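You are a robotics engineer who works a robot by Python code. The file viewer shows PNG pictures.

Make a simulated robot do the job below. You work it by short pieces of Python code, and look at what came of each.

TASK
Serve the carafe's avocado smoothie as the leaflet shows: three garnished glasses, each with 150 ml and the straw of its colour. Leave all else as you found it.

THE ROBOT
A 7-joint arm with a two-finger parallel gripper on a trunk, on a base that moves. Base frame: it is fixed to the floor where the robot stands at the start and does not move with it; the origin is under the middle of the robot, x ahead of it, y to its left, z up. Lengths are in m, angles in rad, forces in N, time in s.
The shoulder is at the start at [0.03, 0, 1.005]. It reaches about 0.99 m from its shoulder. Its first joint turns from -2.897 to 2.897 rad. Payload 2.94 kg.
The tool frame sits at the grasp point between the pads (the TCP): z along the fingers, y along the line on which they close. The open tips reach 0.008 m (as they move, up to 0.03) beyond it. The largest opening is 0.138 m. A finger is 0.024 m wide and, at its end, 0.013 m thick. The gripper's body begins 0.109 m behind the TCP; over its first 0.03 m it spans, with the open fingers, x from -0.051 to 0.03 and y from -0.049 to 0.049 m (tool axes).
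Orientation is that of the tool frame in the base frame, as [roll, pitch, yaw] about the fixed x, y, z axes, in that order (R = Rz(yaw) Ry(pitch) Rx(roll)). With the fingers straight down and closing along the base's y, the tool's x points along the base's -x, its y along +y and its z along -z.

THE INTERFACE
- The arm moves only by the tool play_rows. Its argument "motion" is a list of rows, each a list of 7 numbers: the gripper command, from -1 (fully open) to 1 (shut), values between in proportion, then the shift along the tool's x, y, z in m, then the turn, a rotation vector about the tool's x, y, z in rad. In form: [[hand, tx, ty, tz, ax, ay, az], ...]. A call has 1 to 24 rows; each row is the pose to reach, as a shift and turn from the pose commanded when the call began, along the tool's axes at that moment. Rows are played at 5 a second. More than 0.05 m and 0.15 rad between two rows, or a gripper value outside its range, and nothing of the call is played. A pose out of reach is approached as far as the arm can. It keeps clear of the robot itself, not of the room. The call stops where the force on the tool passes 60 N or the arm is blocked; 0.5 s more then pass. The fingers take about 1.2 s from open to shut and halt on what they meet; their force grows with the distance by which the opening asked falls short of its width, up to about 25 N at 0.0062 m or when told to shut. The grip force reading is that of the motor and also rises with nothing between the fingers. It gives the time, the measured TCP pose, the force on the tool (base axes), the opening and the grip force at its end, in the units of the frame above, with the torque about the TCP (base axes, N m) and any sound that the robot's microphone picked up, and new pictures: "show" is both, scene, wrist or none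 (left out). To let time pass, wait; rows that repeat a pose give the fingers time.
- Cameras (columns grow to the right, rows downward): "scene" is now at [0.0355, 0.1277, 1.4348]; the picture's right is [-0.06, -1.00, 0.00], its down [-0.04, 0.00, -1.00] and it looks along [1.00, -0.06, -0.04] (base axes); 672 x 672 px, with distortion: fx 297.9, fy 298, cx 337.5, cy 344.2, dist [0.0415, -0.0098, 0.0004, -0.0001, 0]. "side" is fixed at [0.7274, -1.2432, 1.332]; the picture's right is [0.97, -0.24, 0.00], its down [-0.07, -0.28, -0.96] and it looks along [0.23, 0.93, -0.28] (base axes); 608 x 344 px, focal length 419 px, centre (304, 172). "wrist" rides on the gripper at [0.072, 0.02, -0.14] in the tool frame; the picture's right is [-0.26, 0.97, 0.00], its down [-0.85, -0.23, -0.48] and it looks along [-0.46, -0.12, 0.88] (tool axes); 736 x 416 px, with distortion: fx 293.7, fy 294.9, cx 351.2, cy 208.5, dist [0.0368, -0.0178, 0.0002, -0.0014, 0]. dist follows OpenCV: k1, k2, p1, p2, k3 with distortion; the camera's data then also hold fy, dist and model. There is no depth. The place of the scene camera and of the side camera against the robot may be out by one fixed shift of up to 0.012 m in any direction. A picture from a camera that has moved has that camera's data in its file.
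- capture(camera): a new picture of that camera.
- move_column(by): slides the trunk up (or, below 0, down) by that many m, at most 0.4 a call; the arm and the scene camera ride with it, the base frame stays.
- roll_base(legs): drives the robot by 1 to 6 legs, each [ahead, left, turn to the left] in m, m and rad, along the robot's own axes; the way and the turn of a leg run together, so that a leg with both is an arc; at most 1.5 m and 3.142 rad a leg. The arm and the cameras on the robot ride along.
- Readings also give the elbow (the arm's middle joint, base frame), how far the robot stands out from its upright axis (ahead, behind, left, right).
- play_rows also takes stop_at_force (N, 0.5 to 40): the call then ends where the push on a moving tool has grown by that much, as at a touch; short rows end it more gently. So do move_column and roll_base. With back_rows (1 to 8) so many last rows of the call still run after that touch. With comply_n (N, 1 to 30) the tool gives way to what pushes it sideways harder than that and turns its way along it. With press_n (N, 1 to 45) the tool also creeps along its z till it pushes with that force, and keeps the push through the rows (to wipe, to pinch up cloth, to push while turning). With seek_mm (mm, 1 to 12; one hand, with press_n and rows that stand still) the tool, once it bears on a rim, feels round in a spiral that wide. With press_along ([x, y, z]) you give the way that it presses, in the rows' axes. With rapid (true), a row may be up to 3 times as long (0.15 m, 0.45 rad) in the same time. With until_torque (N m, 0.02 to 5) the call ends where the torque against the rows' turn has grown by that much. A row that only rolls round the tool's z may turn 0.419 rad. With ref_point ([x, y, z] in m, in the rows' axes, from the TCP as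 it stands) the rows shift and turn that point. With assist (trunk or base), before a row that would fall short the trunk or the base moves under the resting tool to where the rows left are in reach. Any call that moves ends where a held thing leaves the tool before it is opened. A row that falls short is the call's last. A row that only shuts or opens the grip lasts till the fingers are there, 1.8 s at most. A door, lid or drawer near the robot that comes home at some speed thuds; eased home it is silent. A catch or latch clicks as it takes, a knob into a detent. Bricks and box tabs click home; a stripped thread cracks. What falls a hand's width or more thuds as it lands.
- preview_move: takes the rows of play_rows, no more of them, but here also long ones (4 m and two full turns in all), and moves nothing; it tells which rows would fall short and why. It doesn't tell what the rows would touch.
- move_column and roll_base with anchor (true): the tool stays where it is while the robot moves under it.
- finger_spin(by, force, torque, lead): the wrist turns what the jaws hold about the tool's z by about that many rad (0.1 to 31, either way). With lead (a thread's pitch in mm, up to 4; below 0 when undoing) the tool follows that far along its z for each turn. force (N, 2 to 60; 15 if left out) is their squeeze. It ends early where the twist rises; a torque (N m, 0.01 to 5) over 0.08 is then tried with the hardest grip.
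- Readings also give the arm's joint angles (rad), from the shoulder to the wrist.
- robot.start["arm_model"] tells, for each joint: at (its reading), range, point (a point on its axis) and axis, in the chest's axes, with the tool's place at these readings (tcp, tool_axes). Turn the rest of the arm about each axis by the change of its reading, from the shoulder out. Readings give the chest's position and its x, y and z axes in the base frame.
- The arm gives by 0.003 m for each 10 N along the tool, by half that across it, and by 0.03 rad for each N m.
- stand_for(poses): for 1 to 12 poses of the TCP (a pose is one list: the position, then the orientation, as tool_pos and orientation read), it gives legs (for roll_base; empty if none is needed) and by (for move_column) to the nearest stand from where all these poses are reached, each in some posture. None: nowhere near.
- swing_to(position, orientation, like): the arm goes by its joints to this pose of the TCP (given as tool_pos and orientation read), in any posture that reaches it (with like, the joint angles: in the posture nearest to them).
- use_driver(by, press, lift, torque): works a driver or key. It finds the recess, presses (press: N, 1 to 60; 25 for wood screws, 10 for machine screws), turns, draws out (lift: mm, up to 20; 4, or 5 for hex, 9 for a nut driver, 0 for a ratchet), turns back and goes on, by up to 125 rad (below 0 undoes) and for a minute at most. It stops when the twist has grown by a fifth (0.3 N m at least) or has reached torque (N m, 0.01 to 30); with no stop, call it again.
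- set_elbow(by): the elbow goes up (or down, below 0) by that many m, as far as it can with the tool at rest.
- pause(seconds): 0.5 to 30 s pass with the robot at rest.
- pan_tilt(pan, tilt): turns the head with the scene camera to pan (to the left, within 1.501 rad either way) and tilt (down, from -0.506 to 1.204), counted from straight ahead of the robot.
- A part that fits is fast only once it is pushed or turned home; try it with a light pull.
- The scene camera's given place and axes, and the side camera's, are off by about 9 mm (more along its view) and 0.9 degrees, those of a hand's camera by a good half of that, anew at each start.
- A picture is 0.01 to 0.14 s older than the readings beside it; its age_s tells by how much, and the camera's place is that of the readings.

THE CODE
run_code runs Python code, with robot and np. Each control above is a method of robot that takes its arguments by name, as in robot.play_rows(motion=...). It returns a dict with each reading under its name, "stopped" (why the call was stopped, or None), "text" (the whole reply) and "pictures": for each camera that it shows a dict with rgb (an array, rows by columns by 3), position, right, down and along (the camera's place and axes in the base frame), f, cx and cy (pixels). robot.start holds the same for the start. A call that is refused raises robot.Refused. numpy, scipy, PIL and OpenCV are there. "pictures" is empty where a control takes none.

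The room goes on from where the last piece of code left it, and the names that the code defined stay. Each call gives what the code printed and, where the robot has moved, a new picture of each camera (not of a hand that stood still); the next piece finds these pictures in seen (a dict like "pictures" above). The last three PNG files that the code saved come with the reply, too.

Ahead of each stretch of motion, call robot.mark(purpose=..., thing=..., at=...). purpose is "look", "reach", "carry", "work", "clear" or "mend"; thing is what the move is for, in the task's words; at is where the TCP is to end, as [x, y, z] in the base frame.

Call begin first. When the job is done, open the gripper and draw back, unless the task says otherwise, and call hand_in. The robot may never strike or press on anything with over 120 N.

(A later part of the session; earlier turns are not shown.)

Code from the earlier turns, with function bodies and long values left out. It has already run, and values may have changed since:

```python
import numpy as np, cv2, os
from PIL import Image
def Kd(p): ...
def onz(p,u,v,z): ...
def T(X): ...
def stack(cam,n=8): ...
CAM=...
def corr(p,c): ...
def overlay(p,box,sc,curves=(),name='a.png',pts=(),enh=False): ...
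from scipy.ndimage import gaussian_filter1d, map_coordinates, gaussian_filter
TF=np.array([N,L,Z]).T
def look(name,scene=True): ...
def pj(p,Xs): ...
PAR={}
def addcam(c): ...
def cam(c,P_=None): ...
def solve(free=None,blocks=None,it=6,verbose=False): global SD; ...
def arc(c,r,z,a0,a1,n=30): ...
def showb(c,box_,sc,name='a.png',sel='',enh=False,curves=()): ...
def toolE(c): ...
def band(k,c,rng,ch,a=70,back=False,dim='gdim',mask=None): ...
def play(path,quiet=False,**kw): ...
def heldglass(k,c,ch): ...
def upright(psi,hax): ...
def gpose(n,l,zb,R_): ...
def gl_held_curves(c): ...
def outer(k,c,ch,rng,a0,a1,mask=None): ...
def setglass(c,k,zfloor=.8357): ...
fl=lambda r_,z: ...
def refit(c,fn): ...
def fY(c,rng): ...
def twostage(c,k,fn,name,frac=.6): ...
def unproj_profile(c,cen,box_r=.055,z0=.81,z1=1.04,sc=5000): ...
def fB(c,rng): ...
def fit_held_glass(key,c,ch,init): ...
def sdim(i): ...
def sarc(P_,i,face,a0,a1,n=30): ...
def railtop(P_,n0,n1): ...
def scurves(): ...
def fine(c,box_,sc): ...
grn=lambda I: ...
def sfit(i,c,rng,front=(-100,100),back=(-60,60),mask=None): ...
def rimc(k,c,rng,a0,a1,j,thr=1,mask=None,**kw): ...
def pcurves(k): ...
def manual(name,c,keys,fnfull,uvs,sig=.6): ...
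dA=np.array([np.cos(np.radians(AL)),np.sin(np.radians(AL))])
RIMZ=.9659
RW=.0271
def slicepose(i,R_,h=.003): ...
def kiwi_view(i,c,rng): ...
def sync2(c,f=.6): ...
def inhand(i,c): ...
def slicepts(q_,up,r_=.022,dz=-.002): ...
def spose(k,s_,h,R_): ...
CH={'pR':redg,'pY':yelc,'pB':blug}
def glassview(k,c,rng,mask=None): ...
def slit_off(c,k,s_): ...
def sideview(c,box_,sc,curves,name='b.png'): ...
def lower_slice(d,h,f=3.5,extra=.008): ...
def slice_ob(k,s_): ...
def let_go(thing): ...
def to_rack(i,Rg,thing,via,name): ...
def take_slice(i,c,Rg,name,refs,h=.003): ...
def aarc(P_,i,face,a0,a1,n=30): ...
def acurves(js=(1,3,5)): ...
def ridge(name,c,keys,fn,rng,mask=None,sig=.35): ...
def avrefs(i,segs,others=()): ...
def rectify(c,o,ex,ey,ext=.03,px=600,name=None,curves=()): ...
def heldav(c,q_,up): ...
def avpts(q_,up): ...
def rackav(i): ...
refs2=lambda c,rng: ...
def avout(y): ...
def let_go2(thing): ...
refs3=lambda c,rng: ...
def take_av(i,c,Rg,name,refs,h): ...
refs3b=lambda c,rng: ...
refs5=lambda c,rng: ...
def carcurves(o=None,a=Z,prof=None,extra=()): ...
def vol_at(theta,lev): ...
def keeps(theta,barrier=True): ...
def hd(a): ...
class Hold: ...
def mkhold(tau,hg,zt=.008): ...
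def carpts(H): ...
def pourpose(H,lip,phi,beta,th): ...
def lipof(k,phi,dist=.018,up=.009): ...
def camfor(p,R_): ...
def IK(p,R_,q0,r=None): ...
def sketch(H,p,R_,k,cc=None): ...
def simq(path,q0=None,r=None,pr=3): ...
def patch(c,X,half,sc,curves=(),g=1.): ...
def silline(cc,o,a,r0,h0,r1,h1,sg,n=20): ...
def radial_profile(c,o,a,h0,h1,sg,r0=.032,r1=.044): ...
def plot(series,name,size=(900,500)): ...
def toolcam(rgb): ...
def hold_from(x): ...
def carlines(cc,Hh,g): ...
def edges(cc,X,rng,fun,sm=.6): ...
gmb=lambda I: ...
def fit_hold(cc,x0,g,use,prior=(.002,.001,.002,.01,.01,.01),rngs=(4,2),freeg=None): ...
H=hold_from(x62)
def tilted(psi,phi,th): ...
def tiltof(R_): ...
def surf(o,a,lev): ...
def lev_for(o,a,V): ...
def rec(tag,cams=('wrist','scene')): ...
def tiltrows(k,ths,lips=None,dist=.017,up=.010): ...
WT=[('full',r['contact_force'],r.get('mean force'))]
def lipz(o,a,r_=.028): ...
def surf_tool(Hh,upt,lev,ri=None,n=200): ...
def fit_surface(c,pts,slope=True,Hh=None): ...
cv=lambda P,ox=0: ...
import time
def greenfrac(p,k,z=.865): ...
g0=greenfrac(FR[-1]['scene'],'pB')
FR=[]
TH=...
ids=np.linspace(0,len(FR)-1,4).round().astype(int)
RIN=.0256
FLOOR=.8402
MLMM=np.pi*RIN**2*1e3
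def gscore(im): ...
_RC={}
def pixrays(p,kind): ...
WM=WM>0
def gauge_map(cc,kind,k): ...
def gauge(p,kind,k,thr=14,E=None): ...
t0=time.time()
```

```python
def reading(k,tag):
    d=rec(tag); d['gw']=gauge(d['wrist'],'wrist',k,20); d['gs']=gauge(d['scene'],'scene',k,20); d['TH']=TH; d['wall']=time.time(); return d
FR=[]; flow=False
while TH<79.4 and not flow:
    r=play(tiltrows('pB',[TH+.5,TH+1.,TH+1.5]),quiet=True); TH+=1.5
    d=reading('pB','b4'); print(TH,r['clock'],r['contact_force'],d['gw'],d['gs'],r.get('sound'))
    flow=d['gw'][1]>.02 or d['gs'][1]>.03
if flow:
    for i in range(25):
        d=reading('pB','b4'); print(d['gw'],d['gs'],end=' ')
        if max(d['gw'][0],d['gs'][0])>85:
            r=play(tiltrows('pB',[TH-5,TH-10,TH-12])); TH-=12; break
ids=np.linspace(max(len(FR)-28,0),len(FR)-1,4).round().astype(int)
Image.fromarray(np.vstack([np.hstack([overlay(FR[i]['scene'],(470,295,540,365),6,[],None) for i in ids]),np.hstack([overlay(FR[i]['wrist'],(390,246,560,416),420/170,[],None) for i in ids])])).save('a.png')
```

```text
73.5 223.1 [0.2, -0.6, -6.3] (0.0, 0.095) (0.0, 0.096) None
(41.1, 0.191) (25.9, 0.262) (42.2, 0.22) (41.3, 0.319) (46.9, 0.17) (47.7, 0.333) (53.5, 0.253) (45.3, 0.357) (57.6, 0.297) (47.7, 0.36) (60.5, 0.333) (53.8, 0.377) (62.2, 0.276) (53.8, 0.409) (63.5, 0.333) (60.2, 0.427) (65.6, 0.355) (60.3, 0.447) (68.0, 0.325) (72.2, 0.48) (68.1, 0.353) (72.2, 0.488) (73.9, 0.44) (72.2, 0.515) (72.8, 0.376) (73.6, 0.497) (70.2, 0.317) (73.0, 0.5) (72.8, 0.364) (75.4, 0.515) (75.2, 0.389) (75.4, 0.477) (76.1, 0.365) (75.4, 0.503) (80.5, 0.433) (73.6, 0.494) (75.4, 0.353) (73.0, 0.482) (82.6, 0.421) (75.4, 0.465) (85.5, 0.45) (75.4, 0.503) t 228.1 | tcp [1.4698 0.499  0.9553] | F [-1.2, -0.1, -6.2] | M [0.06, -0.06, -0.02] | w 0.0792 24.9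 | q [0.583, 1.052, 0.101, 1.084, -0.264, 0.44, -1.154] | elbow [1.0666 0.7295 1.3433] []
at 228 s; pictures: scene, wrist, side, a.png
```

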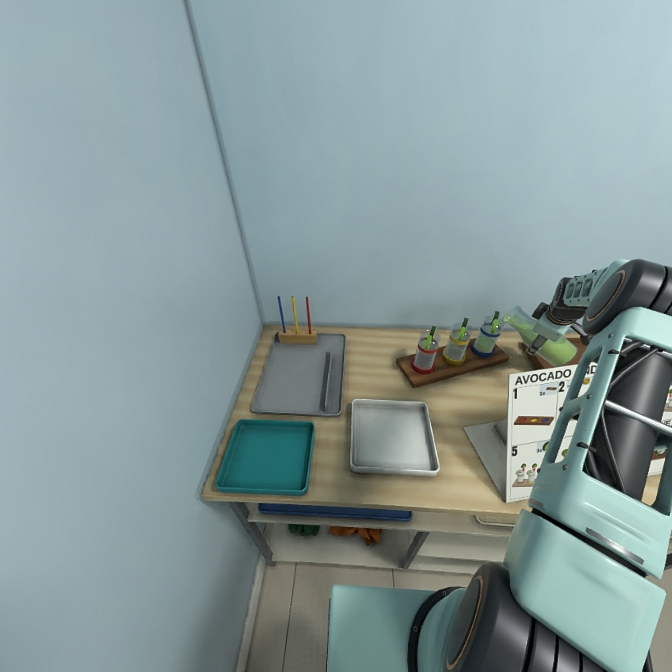

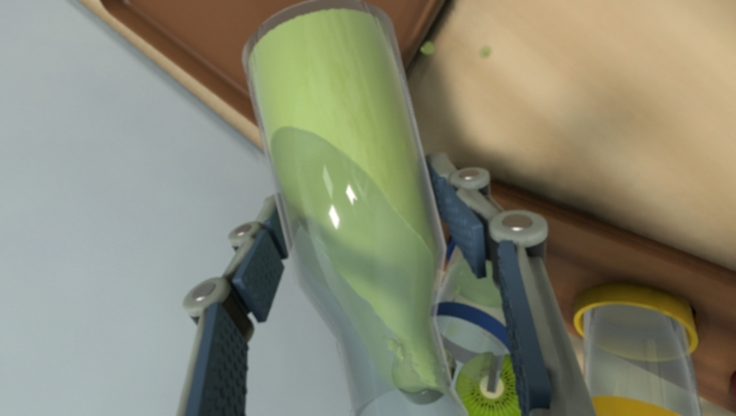

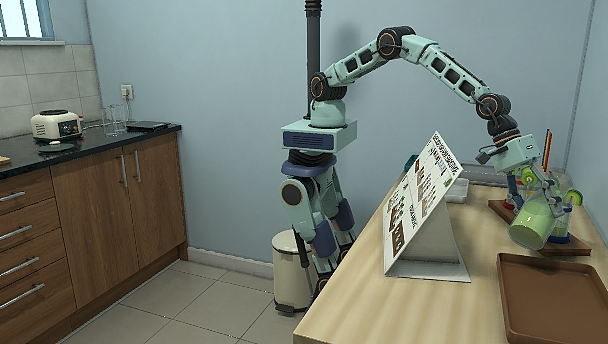

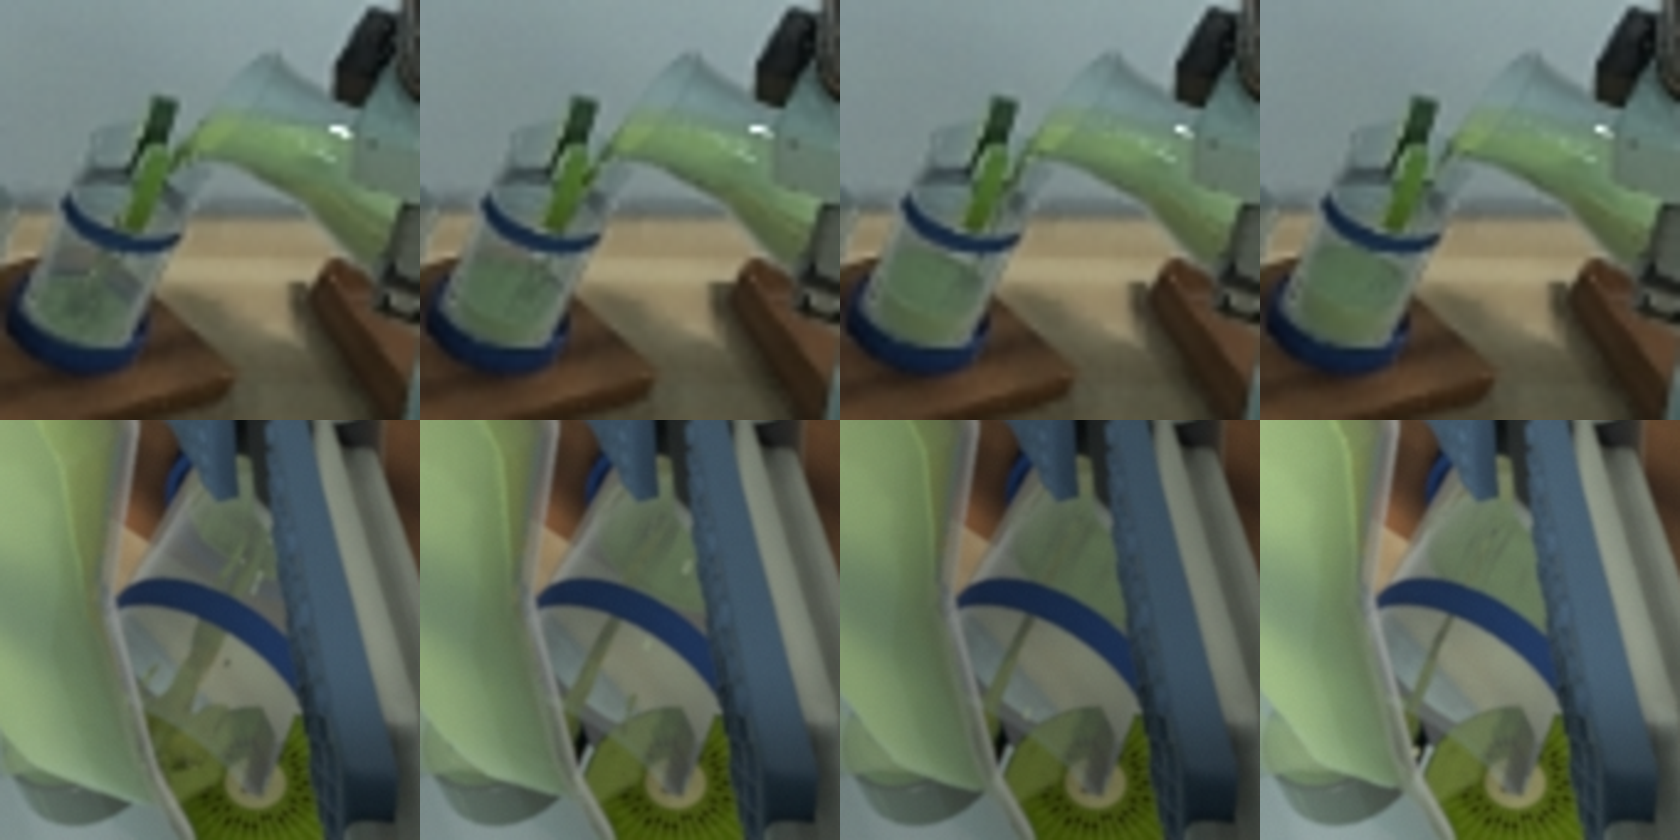

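```python
w_,s_=look('66'); c='W66'; addcam(c); addcam('S66'); FRb=FR
overlay(cam(c),(380,0,736,416),2.4,[],'a.png')
overlay(cam('S66'),(390,290,590,400),7,[],'b.png')
for u in[(428,48),(486,52)]: print(T(onz(cam(c),*u,.821)) if True else 0)
ids=[0,1,2,3,4,6]
Image.fromarray(np.vstack([np.hstack([overlay(FRb[i]['wrist'],(380,0,620,416),1.3,[],None) for i in ids]),np.hstack([overlay(FRb[i]['scene'],(470,295,548,385),4,[],None) for i in ids])])).save('c.png')
print([round(d['wall']-FRb[0]['wall'],2) for d in FRb])
```

```text
camtool-cmd mm [1.7 0.5 0.2] [ 0.18  0.04 -0.14]
[1.4427 0.4655 0.821 ]
[1.4227 0.499  0.821 ]
[0.0, 7.42, 14.78, 21.99, 28.92, 35.89, 43.01, 49.79, 57.04, 64.1, 71.41, 78.47, 85.89, 93.97, 101.01, 107.87, 114.64, 121.66, 129.21, 135.87, 142.67, 149.53]
at 233 s; pictures: a.png, b.png, c.png
```

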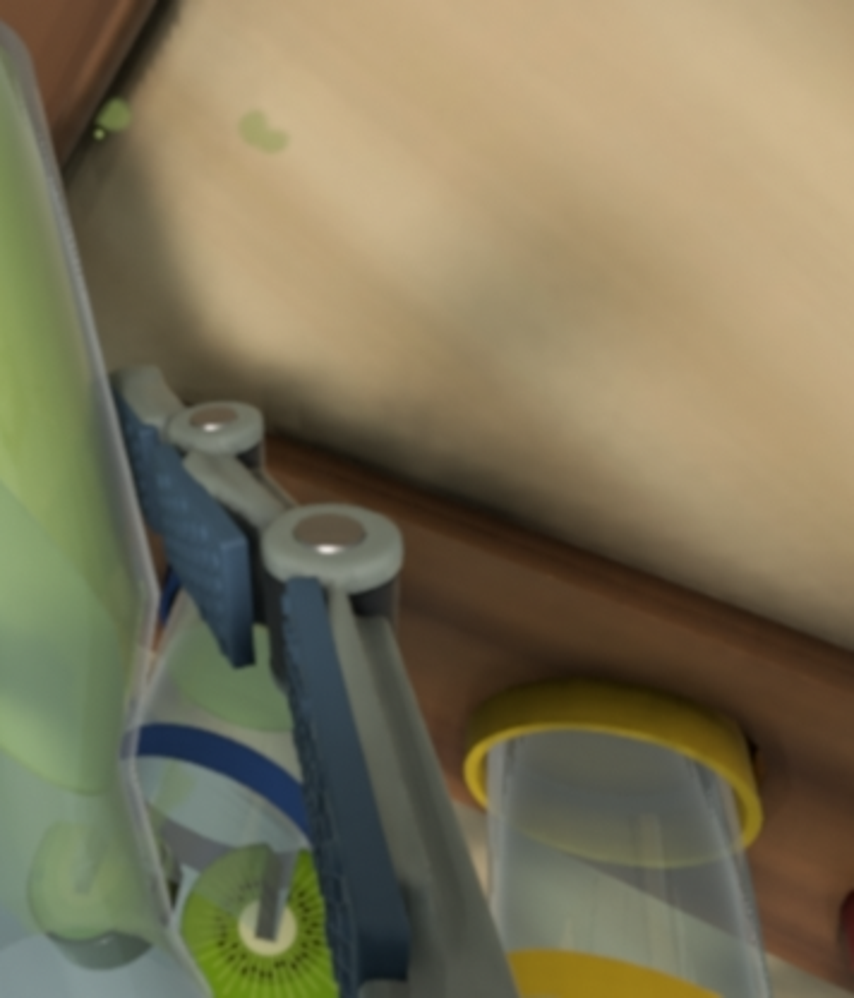

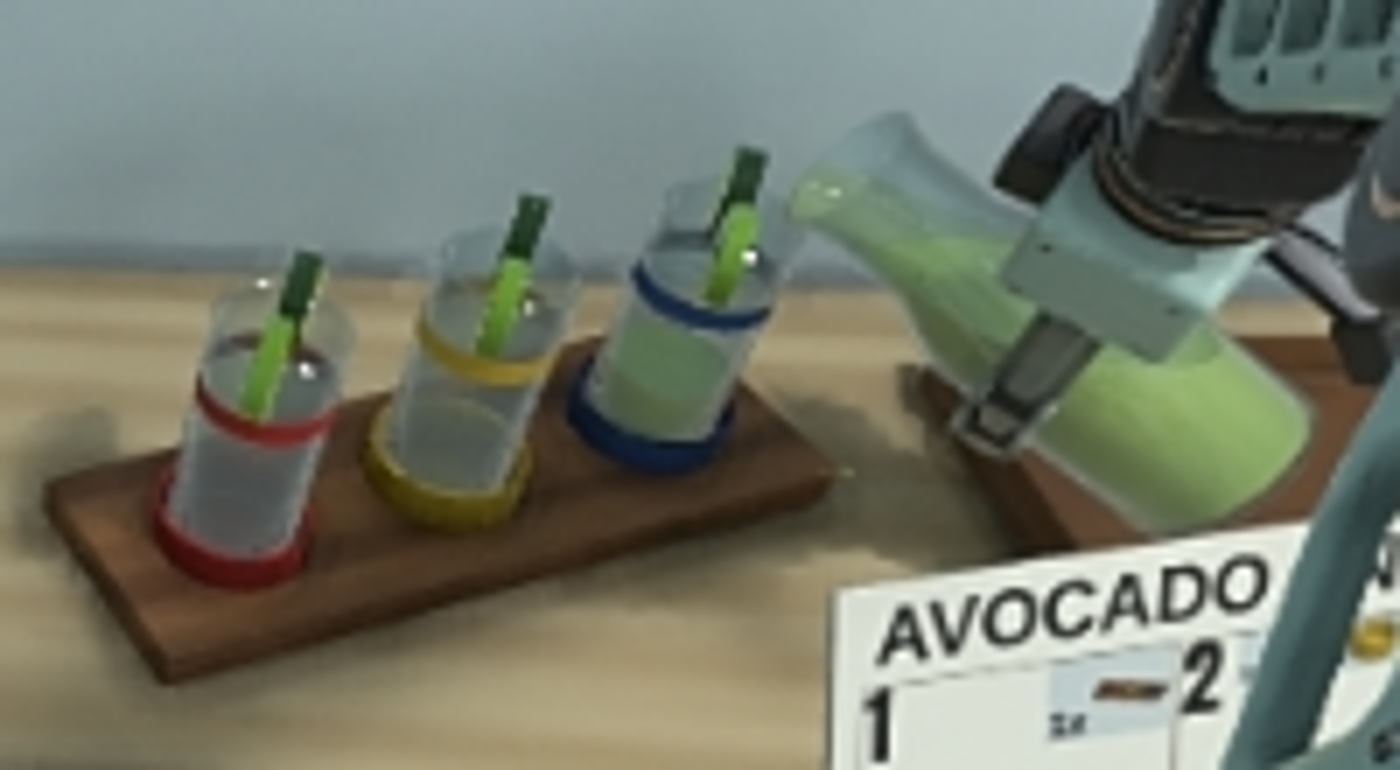

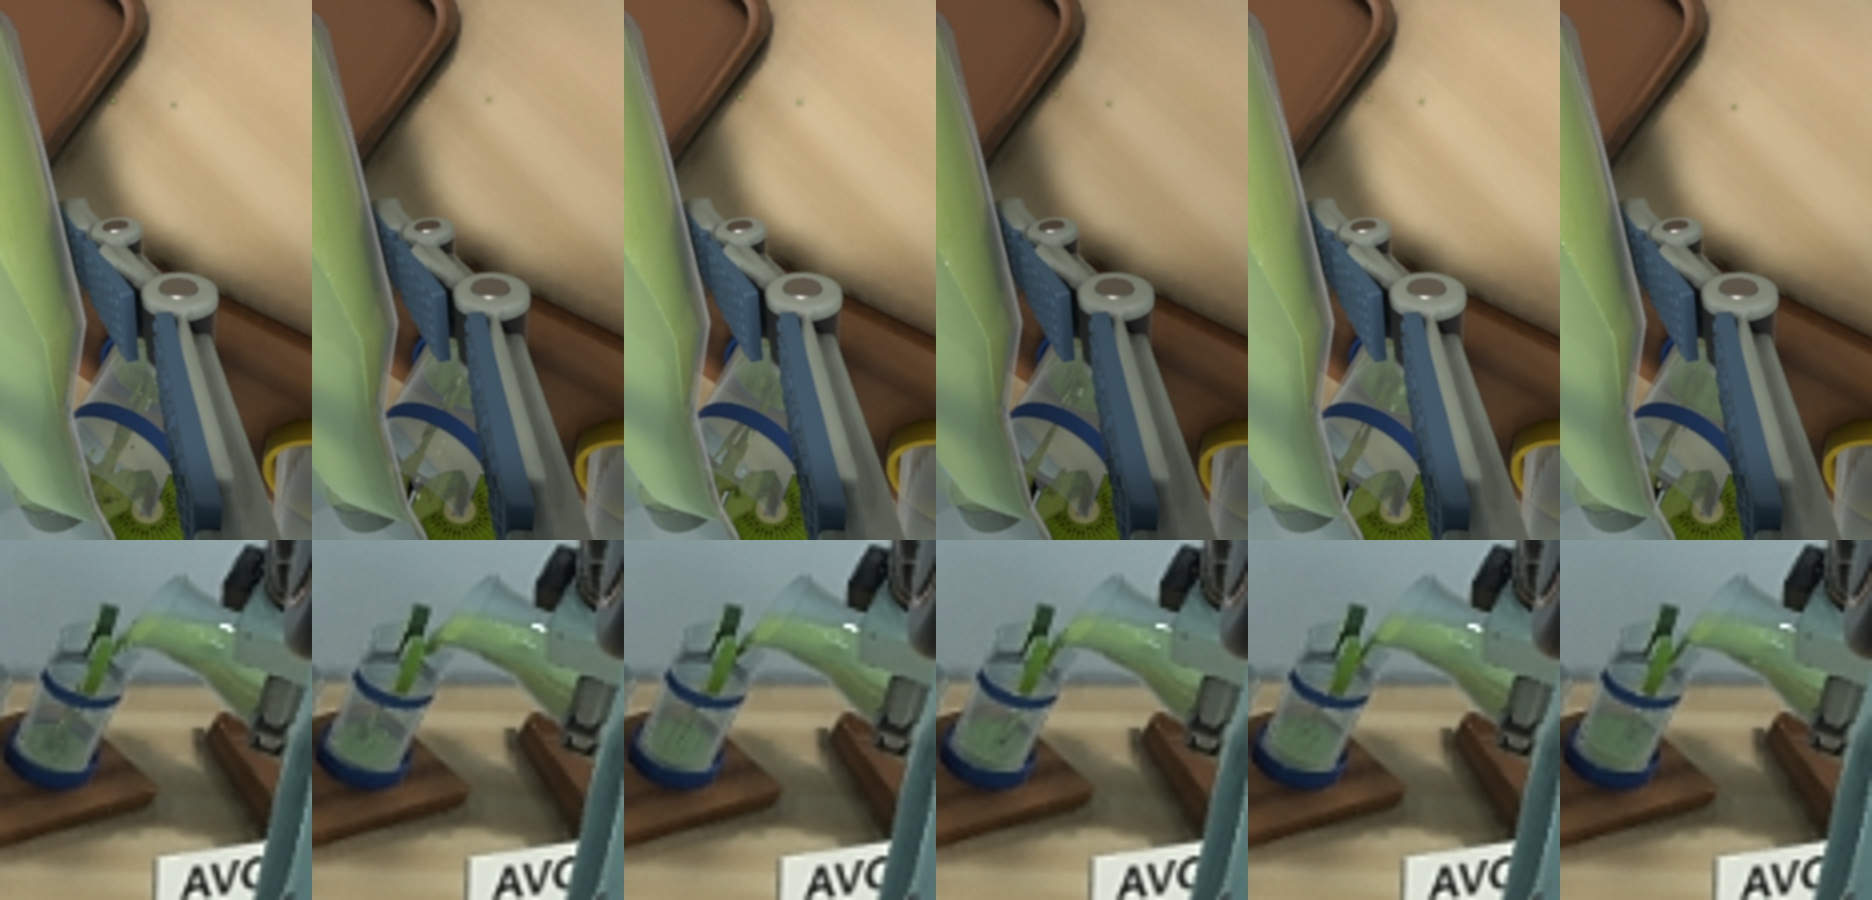

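```python
r=robot.pause(seconds=3); WT.append(('b1',r['contact_force'],r.get('mean force'))); print(WT)
w_=stack('wrist',2); CAM['W67']=('wrist',w_); c='W67'; addcam(c)
for rng in(4,2):
    band('pY',c,rng,CH['pY'],a=65,dim='pdim',mask=lambda uv:uv[:,0]>585); band('pB',c,rng,CH['pB'],a=65,dim='pdim',mask=lambda uv:(uv[:,0]>447)&(uv[:,0]<496)); solve(['E_'+c])
print(PAR['E_'+c]*1000, gauge(w_,'wrist','pB',20,PAR['E_'+c]), gauge(CAM['S66'][1],'scene','pB',20))
t_,R_=toolE(c); o=t_+R_@H.o; a=R_@H.ax; print(tiltof(R_))
showb(c,(420,240,530,350),8,'a.png',curves=[arc(PAR['pB'],RIN,FLOOR+v/MLMM/1000,0,360,90) for v in(80,)],enh=True)
A=overlay(cam(c),(250,0,520,416),2.4,[surf(o,a,lev_for(o,a,455))],None,enh=True); B=overlay(cam(c),(250,0,520,416),2.4,[],None,enh=True); Image.fromarray(np.hstack([B,A])).save('b.png')
A=overlay(cam('S66'),(468,315,510,362),18,[arc(PAR['pB'],RIN,FLOOR+80/MLMM/1000,0,360,90)]+pcurves('pB')[2:],None,enh=True); B=overlay(cam('S66'),(468,315,510,362),18,[],None,enh=True); Image.fromarray(np.hstack([B,A])).save('c.png')
```

```text
[('full', [0.4, 0.2, -7.6], [-0.08, 0.03, -6.79]), ('66', [0.7, -0.2, -7.1], [0.06, -0.15, -6.8]), ('b1', [0.1, -0.7, -5.8], [-0.26, 0.1, -6.03])]
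[ 0.97662905  0.2502081  -0.98570476 -0.59785988  0.50038419 -2.22501343] (86.4, 0.449) (82.0, 0.515)
(61.41, 64.9)
at 236 s; pictures: scene, wrist, side, a.png, b.png, c.png
```

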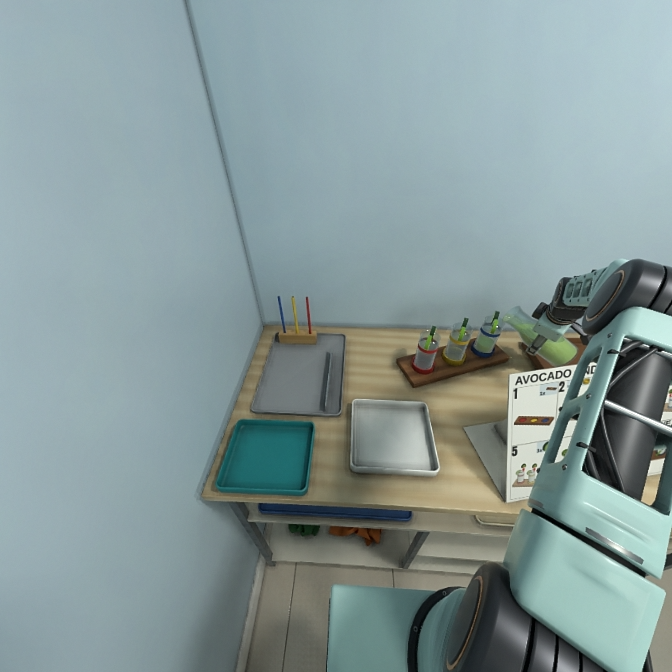

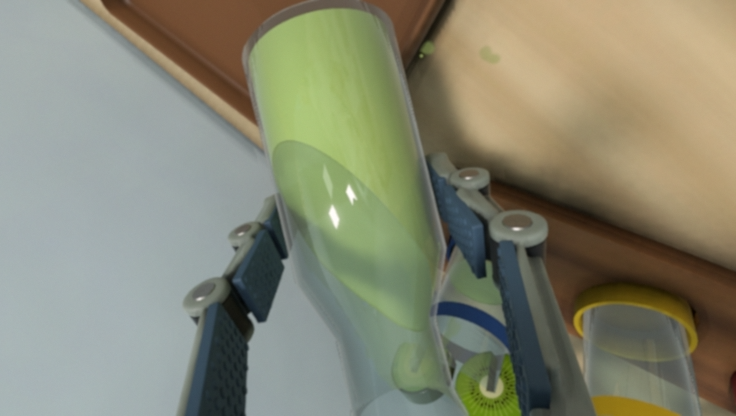

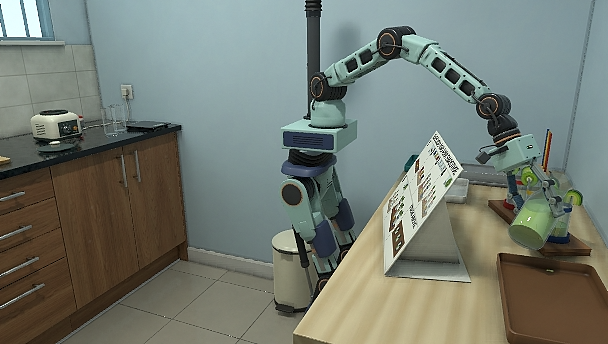

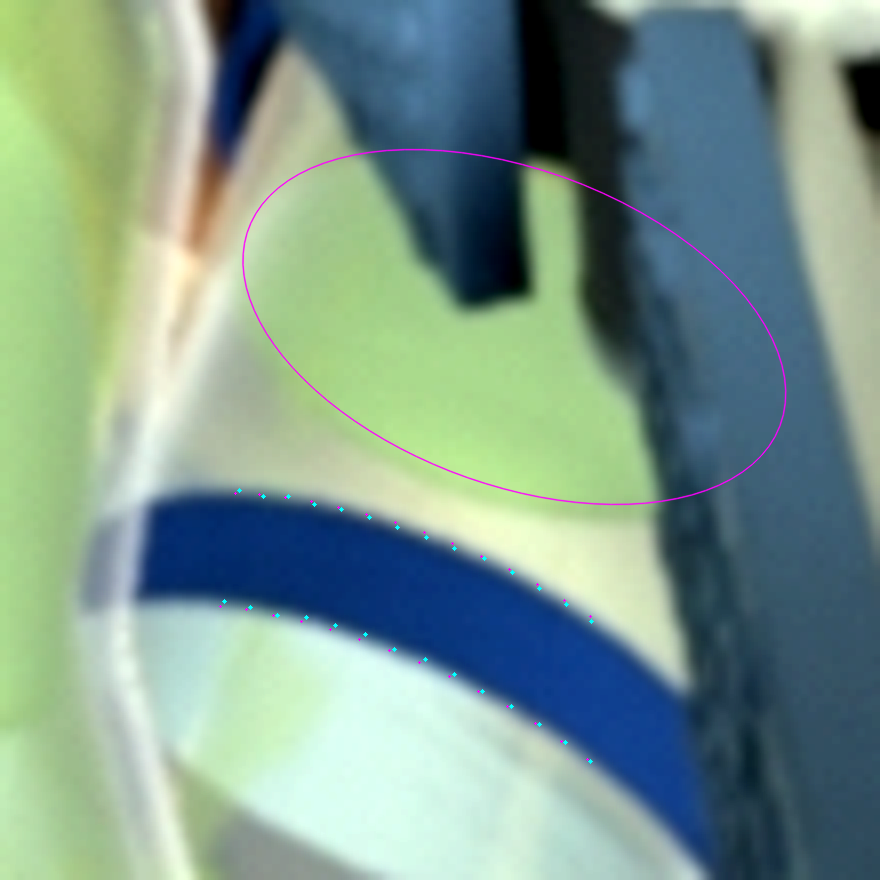

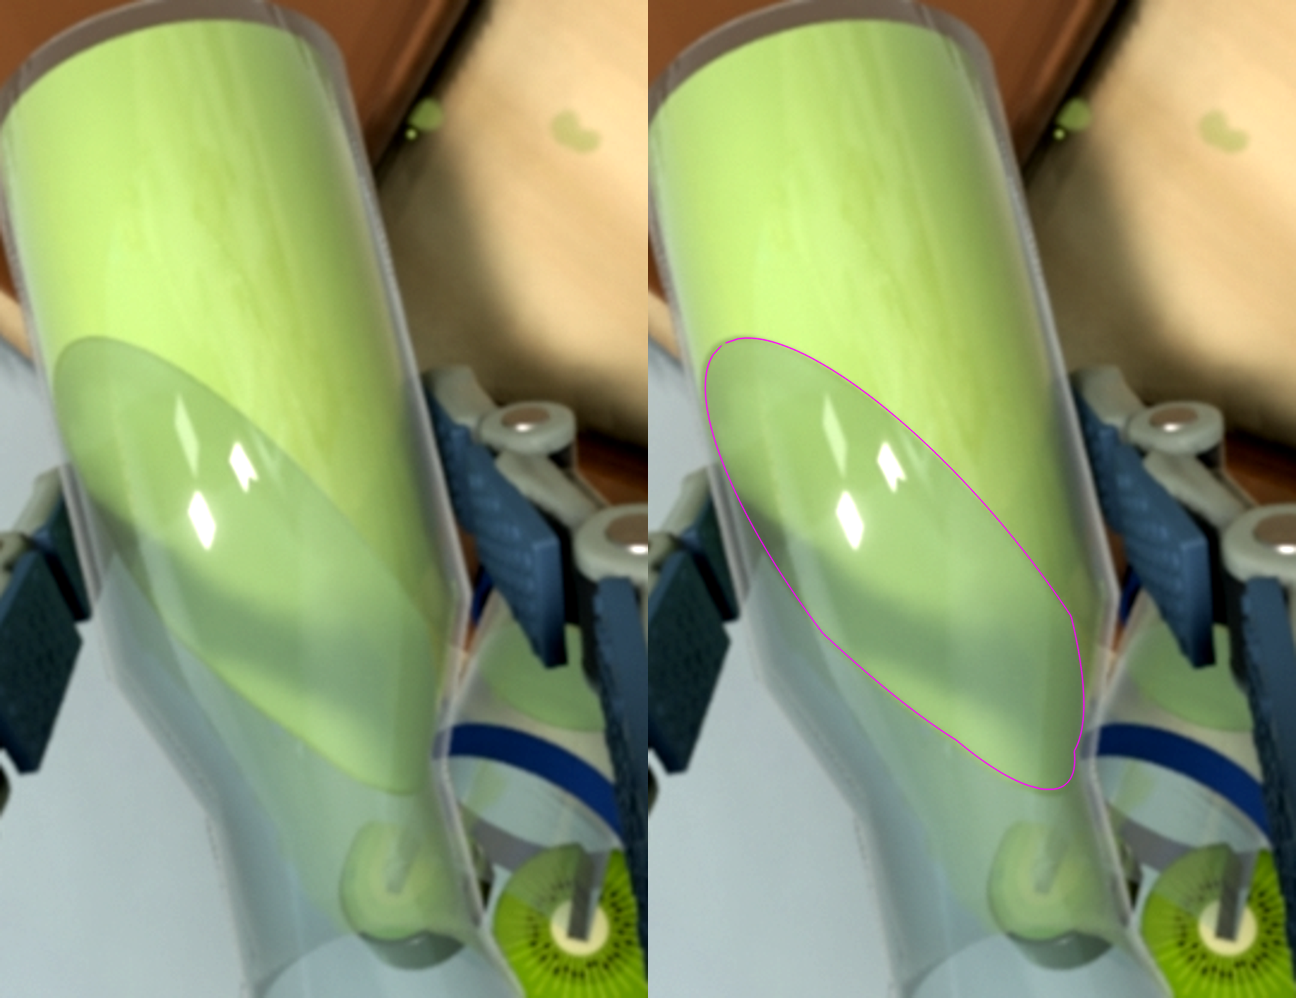

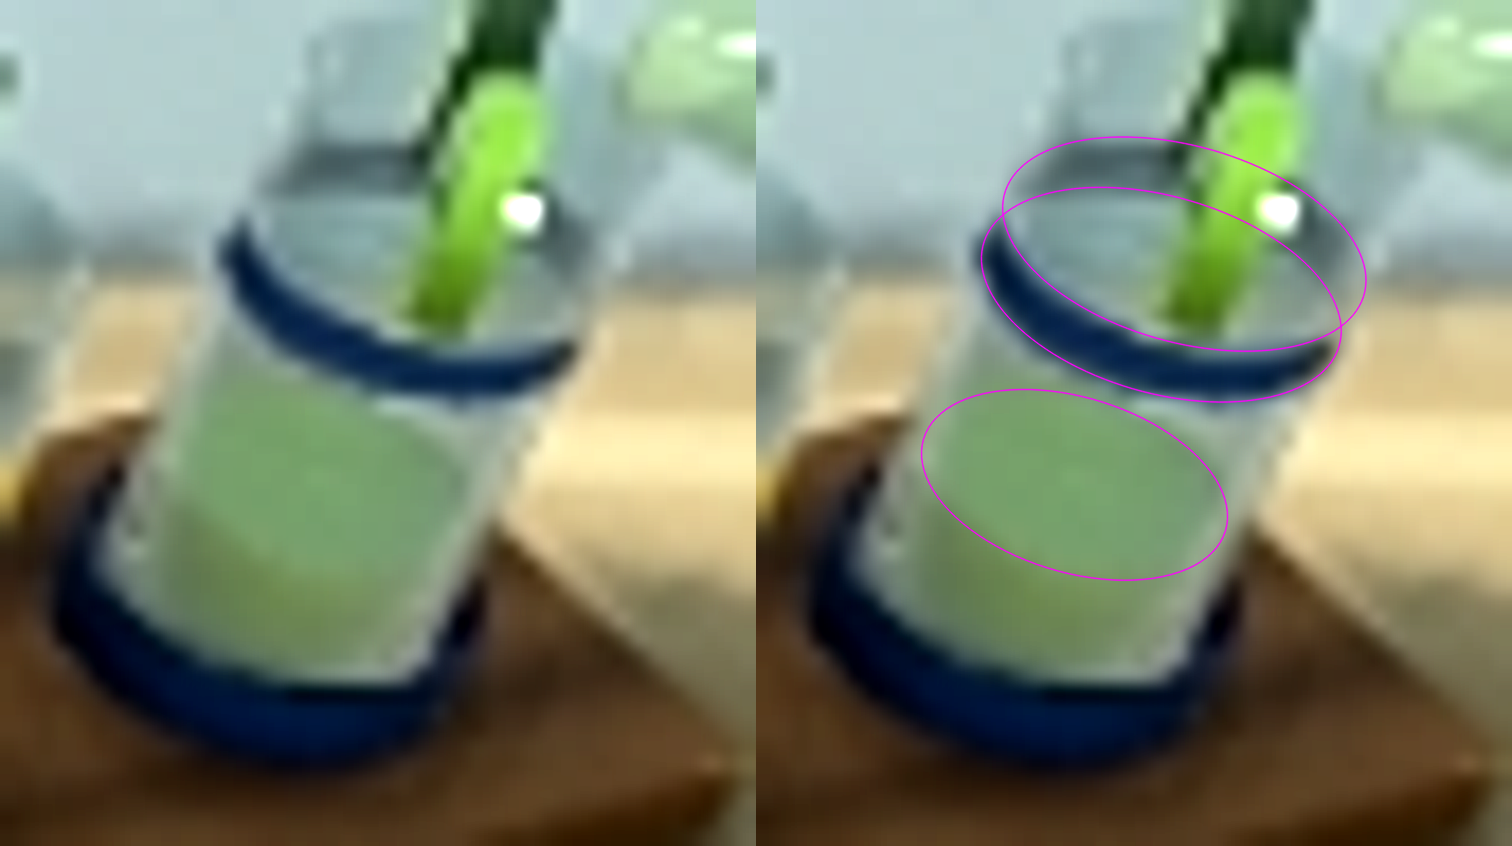

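```python
def pour_to(k,v0,target,th_ramp,th_soft,th_max,E=None,back=12,use_scene=True,maxit=45,step=.7):
    """closed loop; returns log"""
    global TH,FR
    FR=[]; log=[]; flowing=False; tsim=0.
    r=play(tiltrows(k,th_ramp),quiet=True); TH=th_ramp[-1]; clk=r['clock']
    for it in range(maxit):
        d=rec(k,('wrist','scene') if use_scene else('wrist',)); clk+=.19 if use_scene else .11
        gw=gauge(d['wrist'],'wrist',k,18,E); gs=gauge(d['scene'],'scene',k,18) if use_scene else(None,0)
        v=gw[0]; d['gw']=gw; d['TH']=TH; log.append((clk,TH,v,gs[0] if gs[0] is not None else np.nan,gw[1]))
        A=np.array(log); m=A[:,0]>clk-1.3; rate=max(np.polyfit(A[m,0],A[m,2],1)[0],0) if m.sum()>=2 else 0.
        vs=np.polyval(np.polyfit(A[m,0],A[m,2],1),clk) if m.sum()>=3 else v
        new=(not flowing) and v>v0+7; flowing|=new
        print('%.1f th%.1f w%.0f s%.0f r%.0f|'%(clk,TH,v,log[-1][3],rate),end=' ')
        if (new and TH>th_soft and target-v0<90) or vs+rate*.5+1>=target: break
        lim=th_soft if flowing else th_max
        if TH<lim-.05 and rate<(22 if vs<target-45 else 10 if vs<target-15 else 4):
            TH=min(TH+step,lim); r=play(tiltrows(k,[TH]),quiet=True); clk=r['clock']
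        elif flowing and rate<2.5 and TH<th_max and m.sum()>=5:
            TH+=step; r=play(tiltrows(k,[TH]),quiet=True); clk=r['clock']
    r=play(tiltrows(k,[TH-back*.4,TH-back*.8,TH-back])); TH-=back
    return log
robot.mark(purpose='work',thing='avocado smoothie into the blue glass',at=list(tiltrows('pB',[77])[0][0]))
log=pour_to('pB',85,150,[63.3,65.6,67.9,70,71.5,72.5],77.4,81,E=PAR['E_W67']*.5)
ids=np.linspace(0,len(FR)-1,6).round().astype(int)
Image.fromarray(np.vstack([np.hstack([overlay(FR[i]['scene'],(470,295,540,365),4.5,[],None) for i in ids]),np.hstack([overlay(FR[i]['wrist'],(400,246,570,416),315/170,[],None) for i in ids])])).save('a.png')
```

```text
237.6 th72.5 w85 s82 r0| 238.5 th73.2 w86 s79 r0| 239.4 th73.9 w90 s82 r6| 240.3 th74.6 w85 s82 r0| 241.3 th75.3 w113 s82 r28| 241.5 th75.3 w114 s82 r26| 241.7 th75.3 w115 s82 r5| 242.4 th76.0 w123 s82 r9| 243.2 th76.7 w124 s82 r2| 244.1 th77.4 w134 s81 r11| 244.3 th77.4 w135 s81 r10| 244.5 th77.4 w138 s81 r11| 244.7 th77.4 w0 s81 r0| 244.8 th77.4 w139 s81 r0| 245.8 th78.1 w40 s98 r0| 246.0 th78.1 w44 s82 r0| 246.2 th78.1 w44 s98 r9| 246.4 th78.1 w48 s100 r13| 246.5 th78.1 w50 s112 r13| 246.7 th78.1 w152 s112 r88| 246.9 th78.1 w163 s112 r111| t 248.0 | tcp [1.4703 0.4984 0.9648] | F [-0.3, -0.3, -5.4] | M [0.07, -0.07, -0.02] | w 0.0792 24.4 | q [0.508, 1.03, 0.007, 1.108, -0.309, 0.431, -1.089] | elbow [1.0789 0.7508 1.3468] []
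at 248 s; pictures: scene, wrist, side, a.png
```

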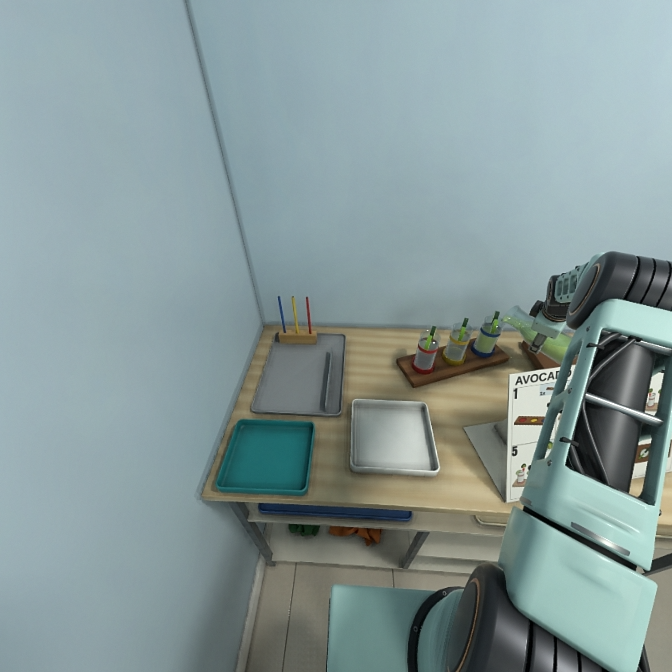

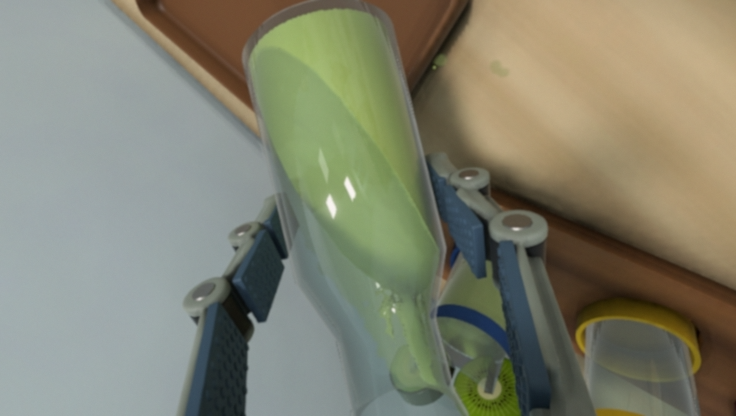

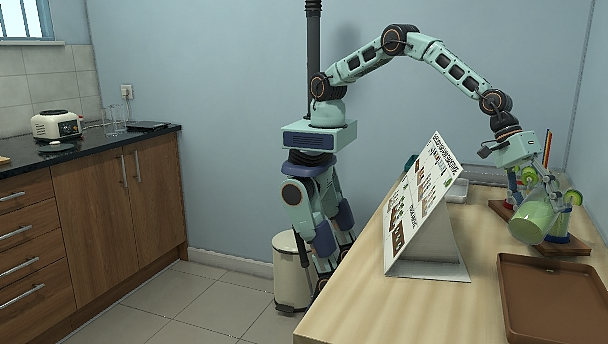

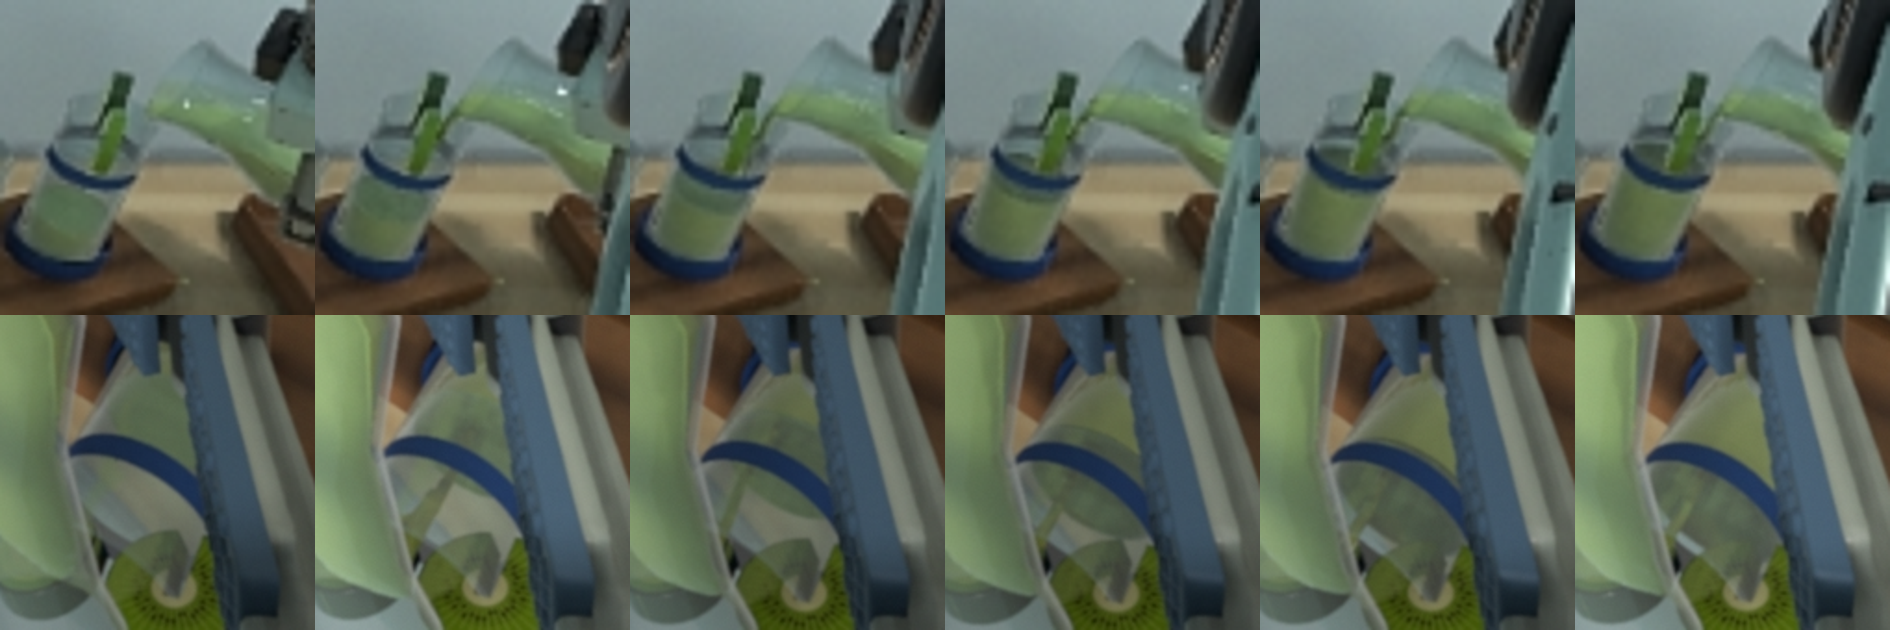

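```python
FRb2=FR
r=robot.pause(seconds=4); WT.append(('b2',r['contact_force'],r.get('mean force'))); print(WT)
w_=stack('wrist',3); CAM['W68']=('wrist',w_); c='W68'; addcam(c); s_=stack('scene',3); CAM['S68']=('scene',s_); addcam('S68')
for rng in(4,2):
    band('pY',c,rng,CH['pY'],a=65,dim='pdim',mask=lambda uv:uv[:,0]>590); band('pB',c,rng,CH['pB'],a=65,dim='pdim',mask=lambda uv:(uv[:,0]>447)&(uv[:,0]<496)); solve(['E_'+c])
print(PAR['E_'+c]*1000)
t_,R_=toolE(c); o=t_+R_@H.o; a=R_@H.ax; print(tiltof(R_))
lvl=lambda k,v:arc(PAR[k],RIN,FLOOR+v/MLMM/1000,0,360,90)
A=overlay(cam(c),(420,270,530,380),8,[],None,enh=True); B=overlay(cam(c),(420,270,530,380),8,[lvl('pB',150),lvl('pB',170)],None,enh=True); Image.fromarray(np.hstack([A,B])).save('a.png')
A=overlay(cam(c),(230,0,500,416),2.4,[surf(o,a,lev_for(o,a,388)),surf(o,a,lev_for(o,a,368))],None,enh=True); B=overlay(cam(c),(230,0,500,416),2.4,[],None,enh=True); Image.fromarray(np.hstack([B,A])).save('b.png')
A=overlay(cam('S68'),(468,315,510,362),18,[lvl('pB',150),lvl('pB',170)],None,enh=True); B=overlay(cam('S68'),(468,315,510,362),18,[],None,enh=True); Image.fromarray(np.hstack([B,A])).save('c.png')
```

```text
[('full', [0.4, 0.2, -7.6], [-0.08, 0.03, -6.79]), ('66', [0.7, -0.2, -7.1], [0.06, -0.15, -6.8]), ('b1', [0.1, -0.7, -5.8], [-0.26, 0.1, -6.03]), ('b2', [0.0, -0.1, -5.9], [-0.03, -0.05, -5.14])]
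[ 0.91702565  0.51329475  0.12722874 -0.57459624 -0.05579208 -1.78564385]
(66.15, 65.1)
at 253 s; pictures: scene, wrist, side, a.png, b.png, c.png
```

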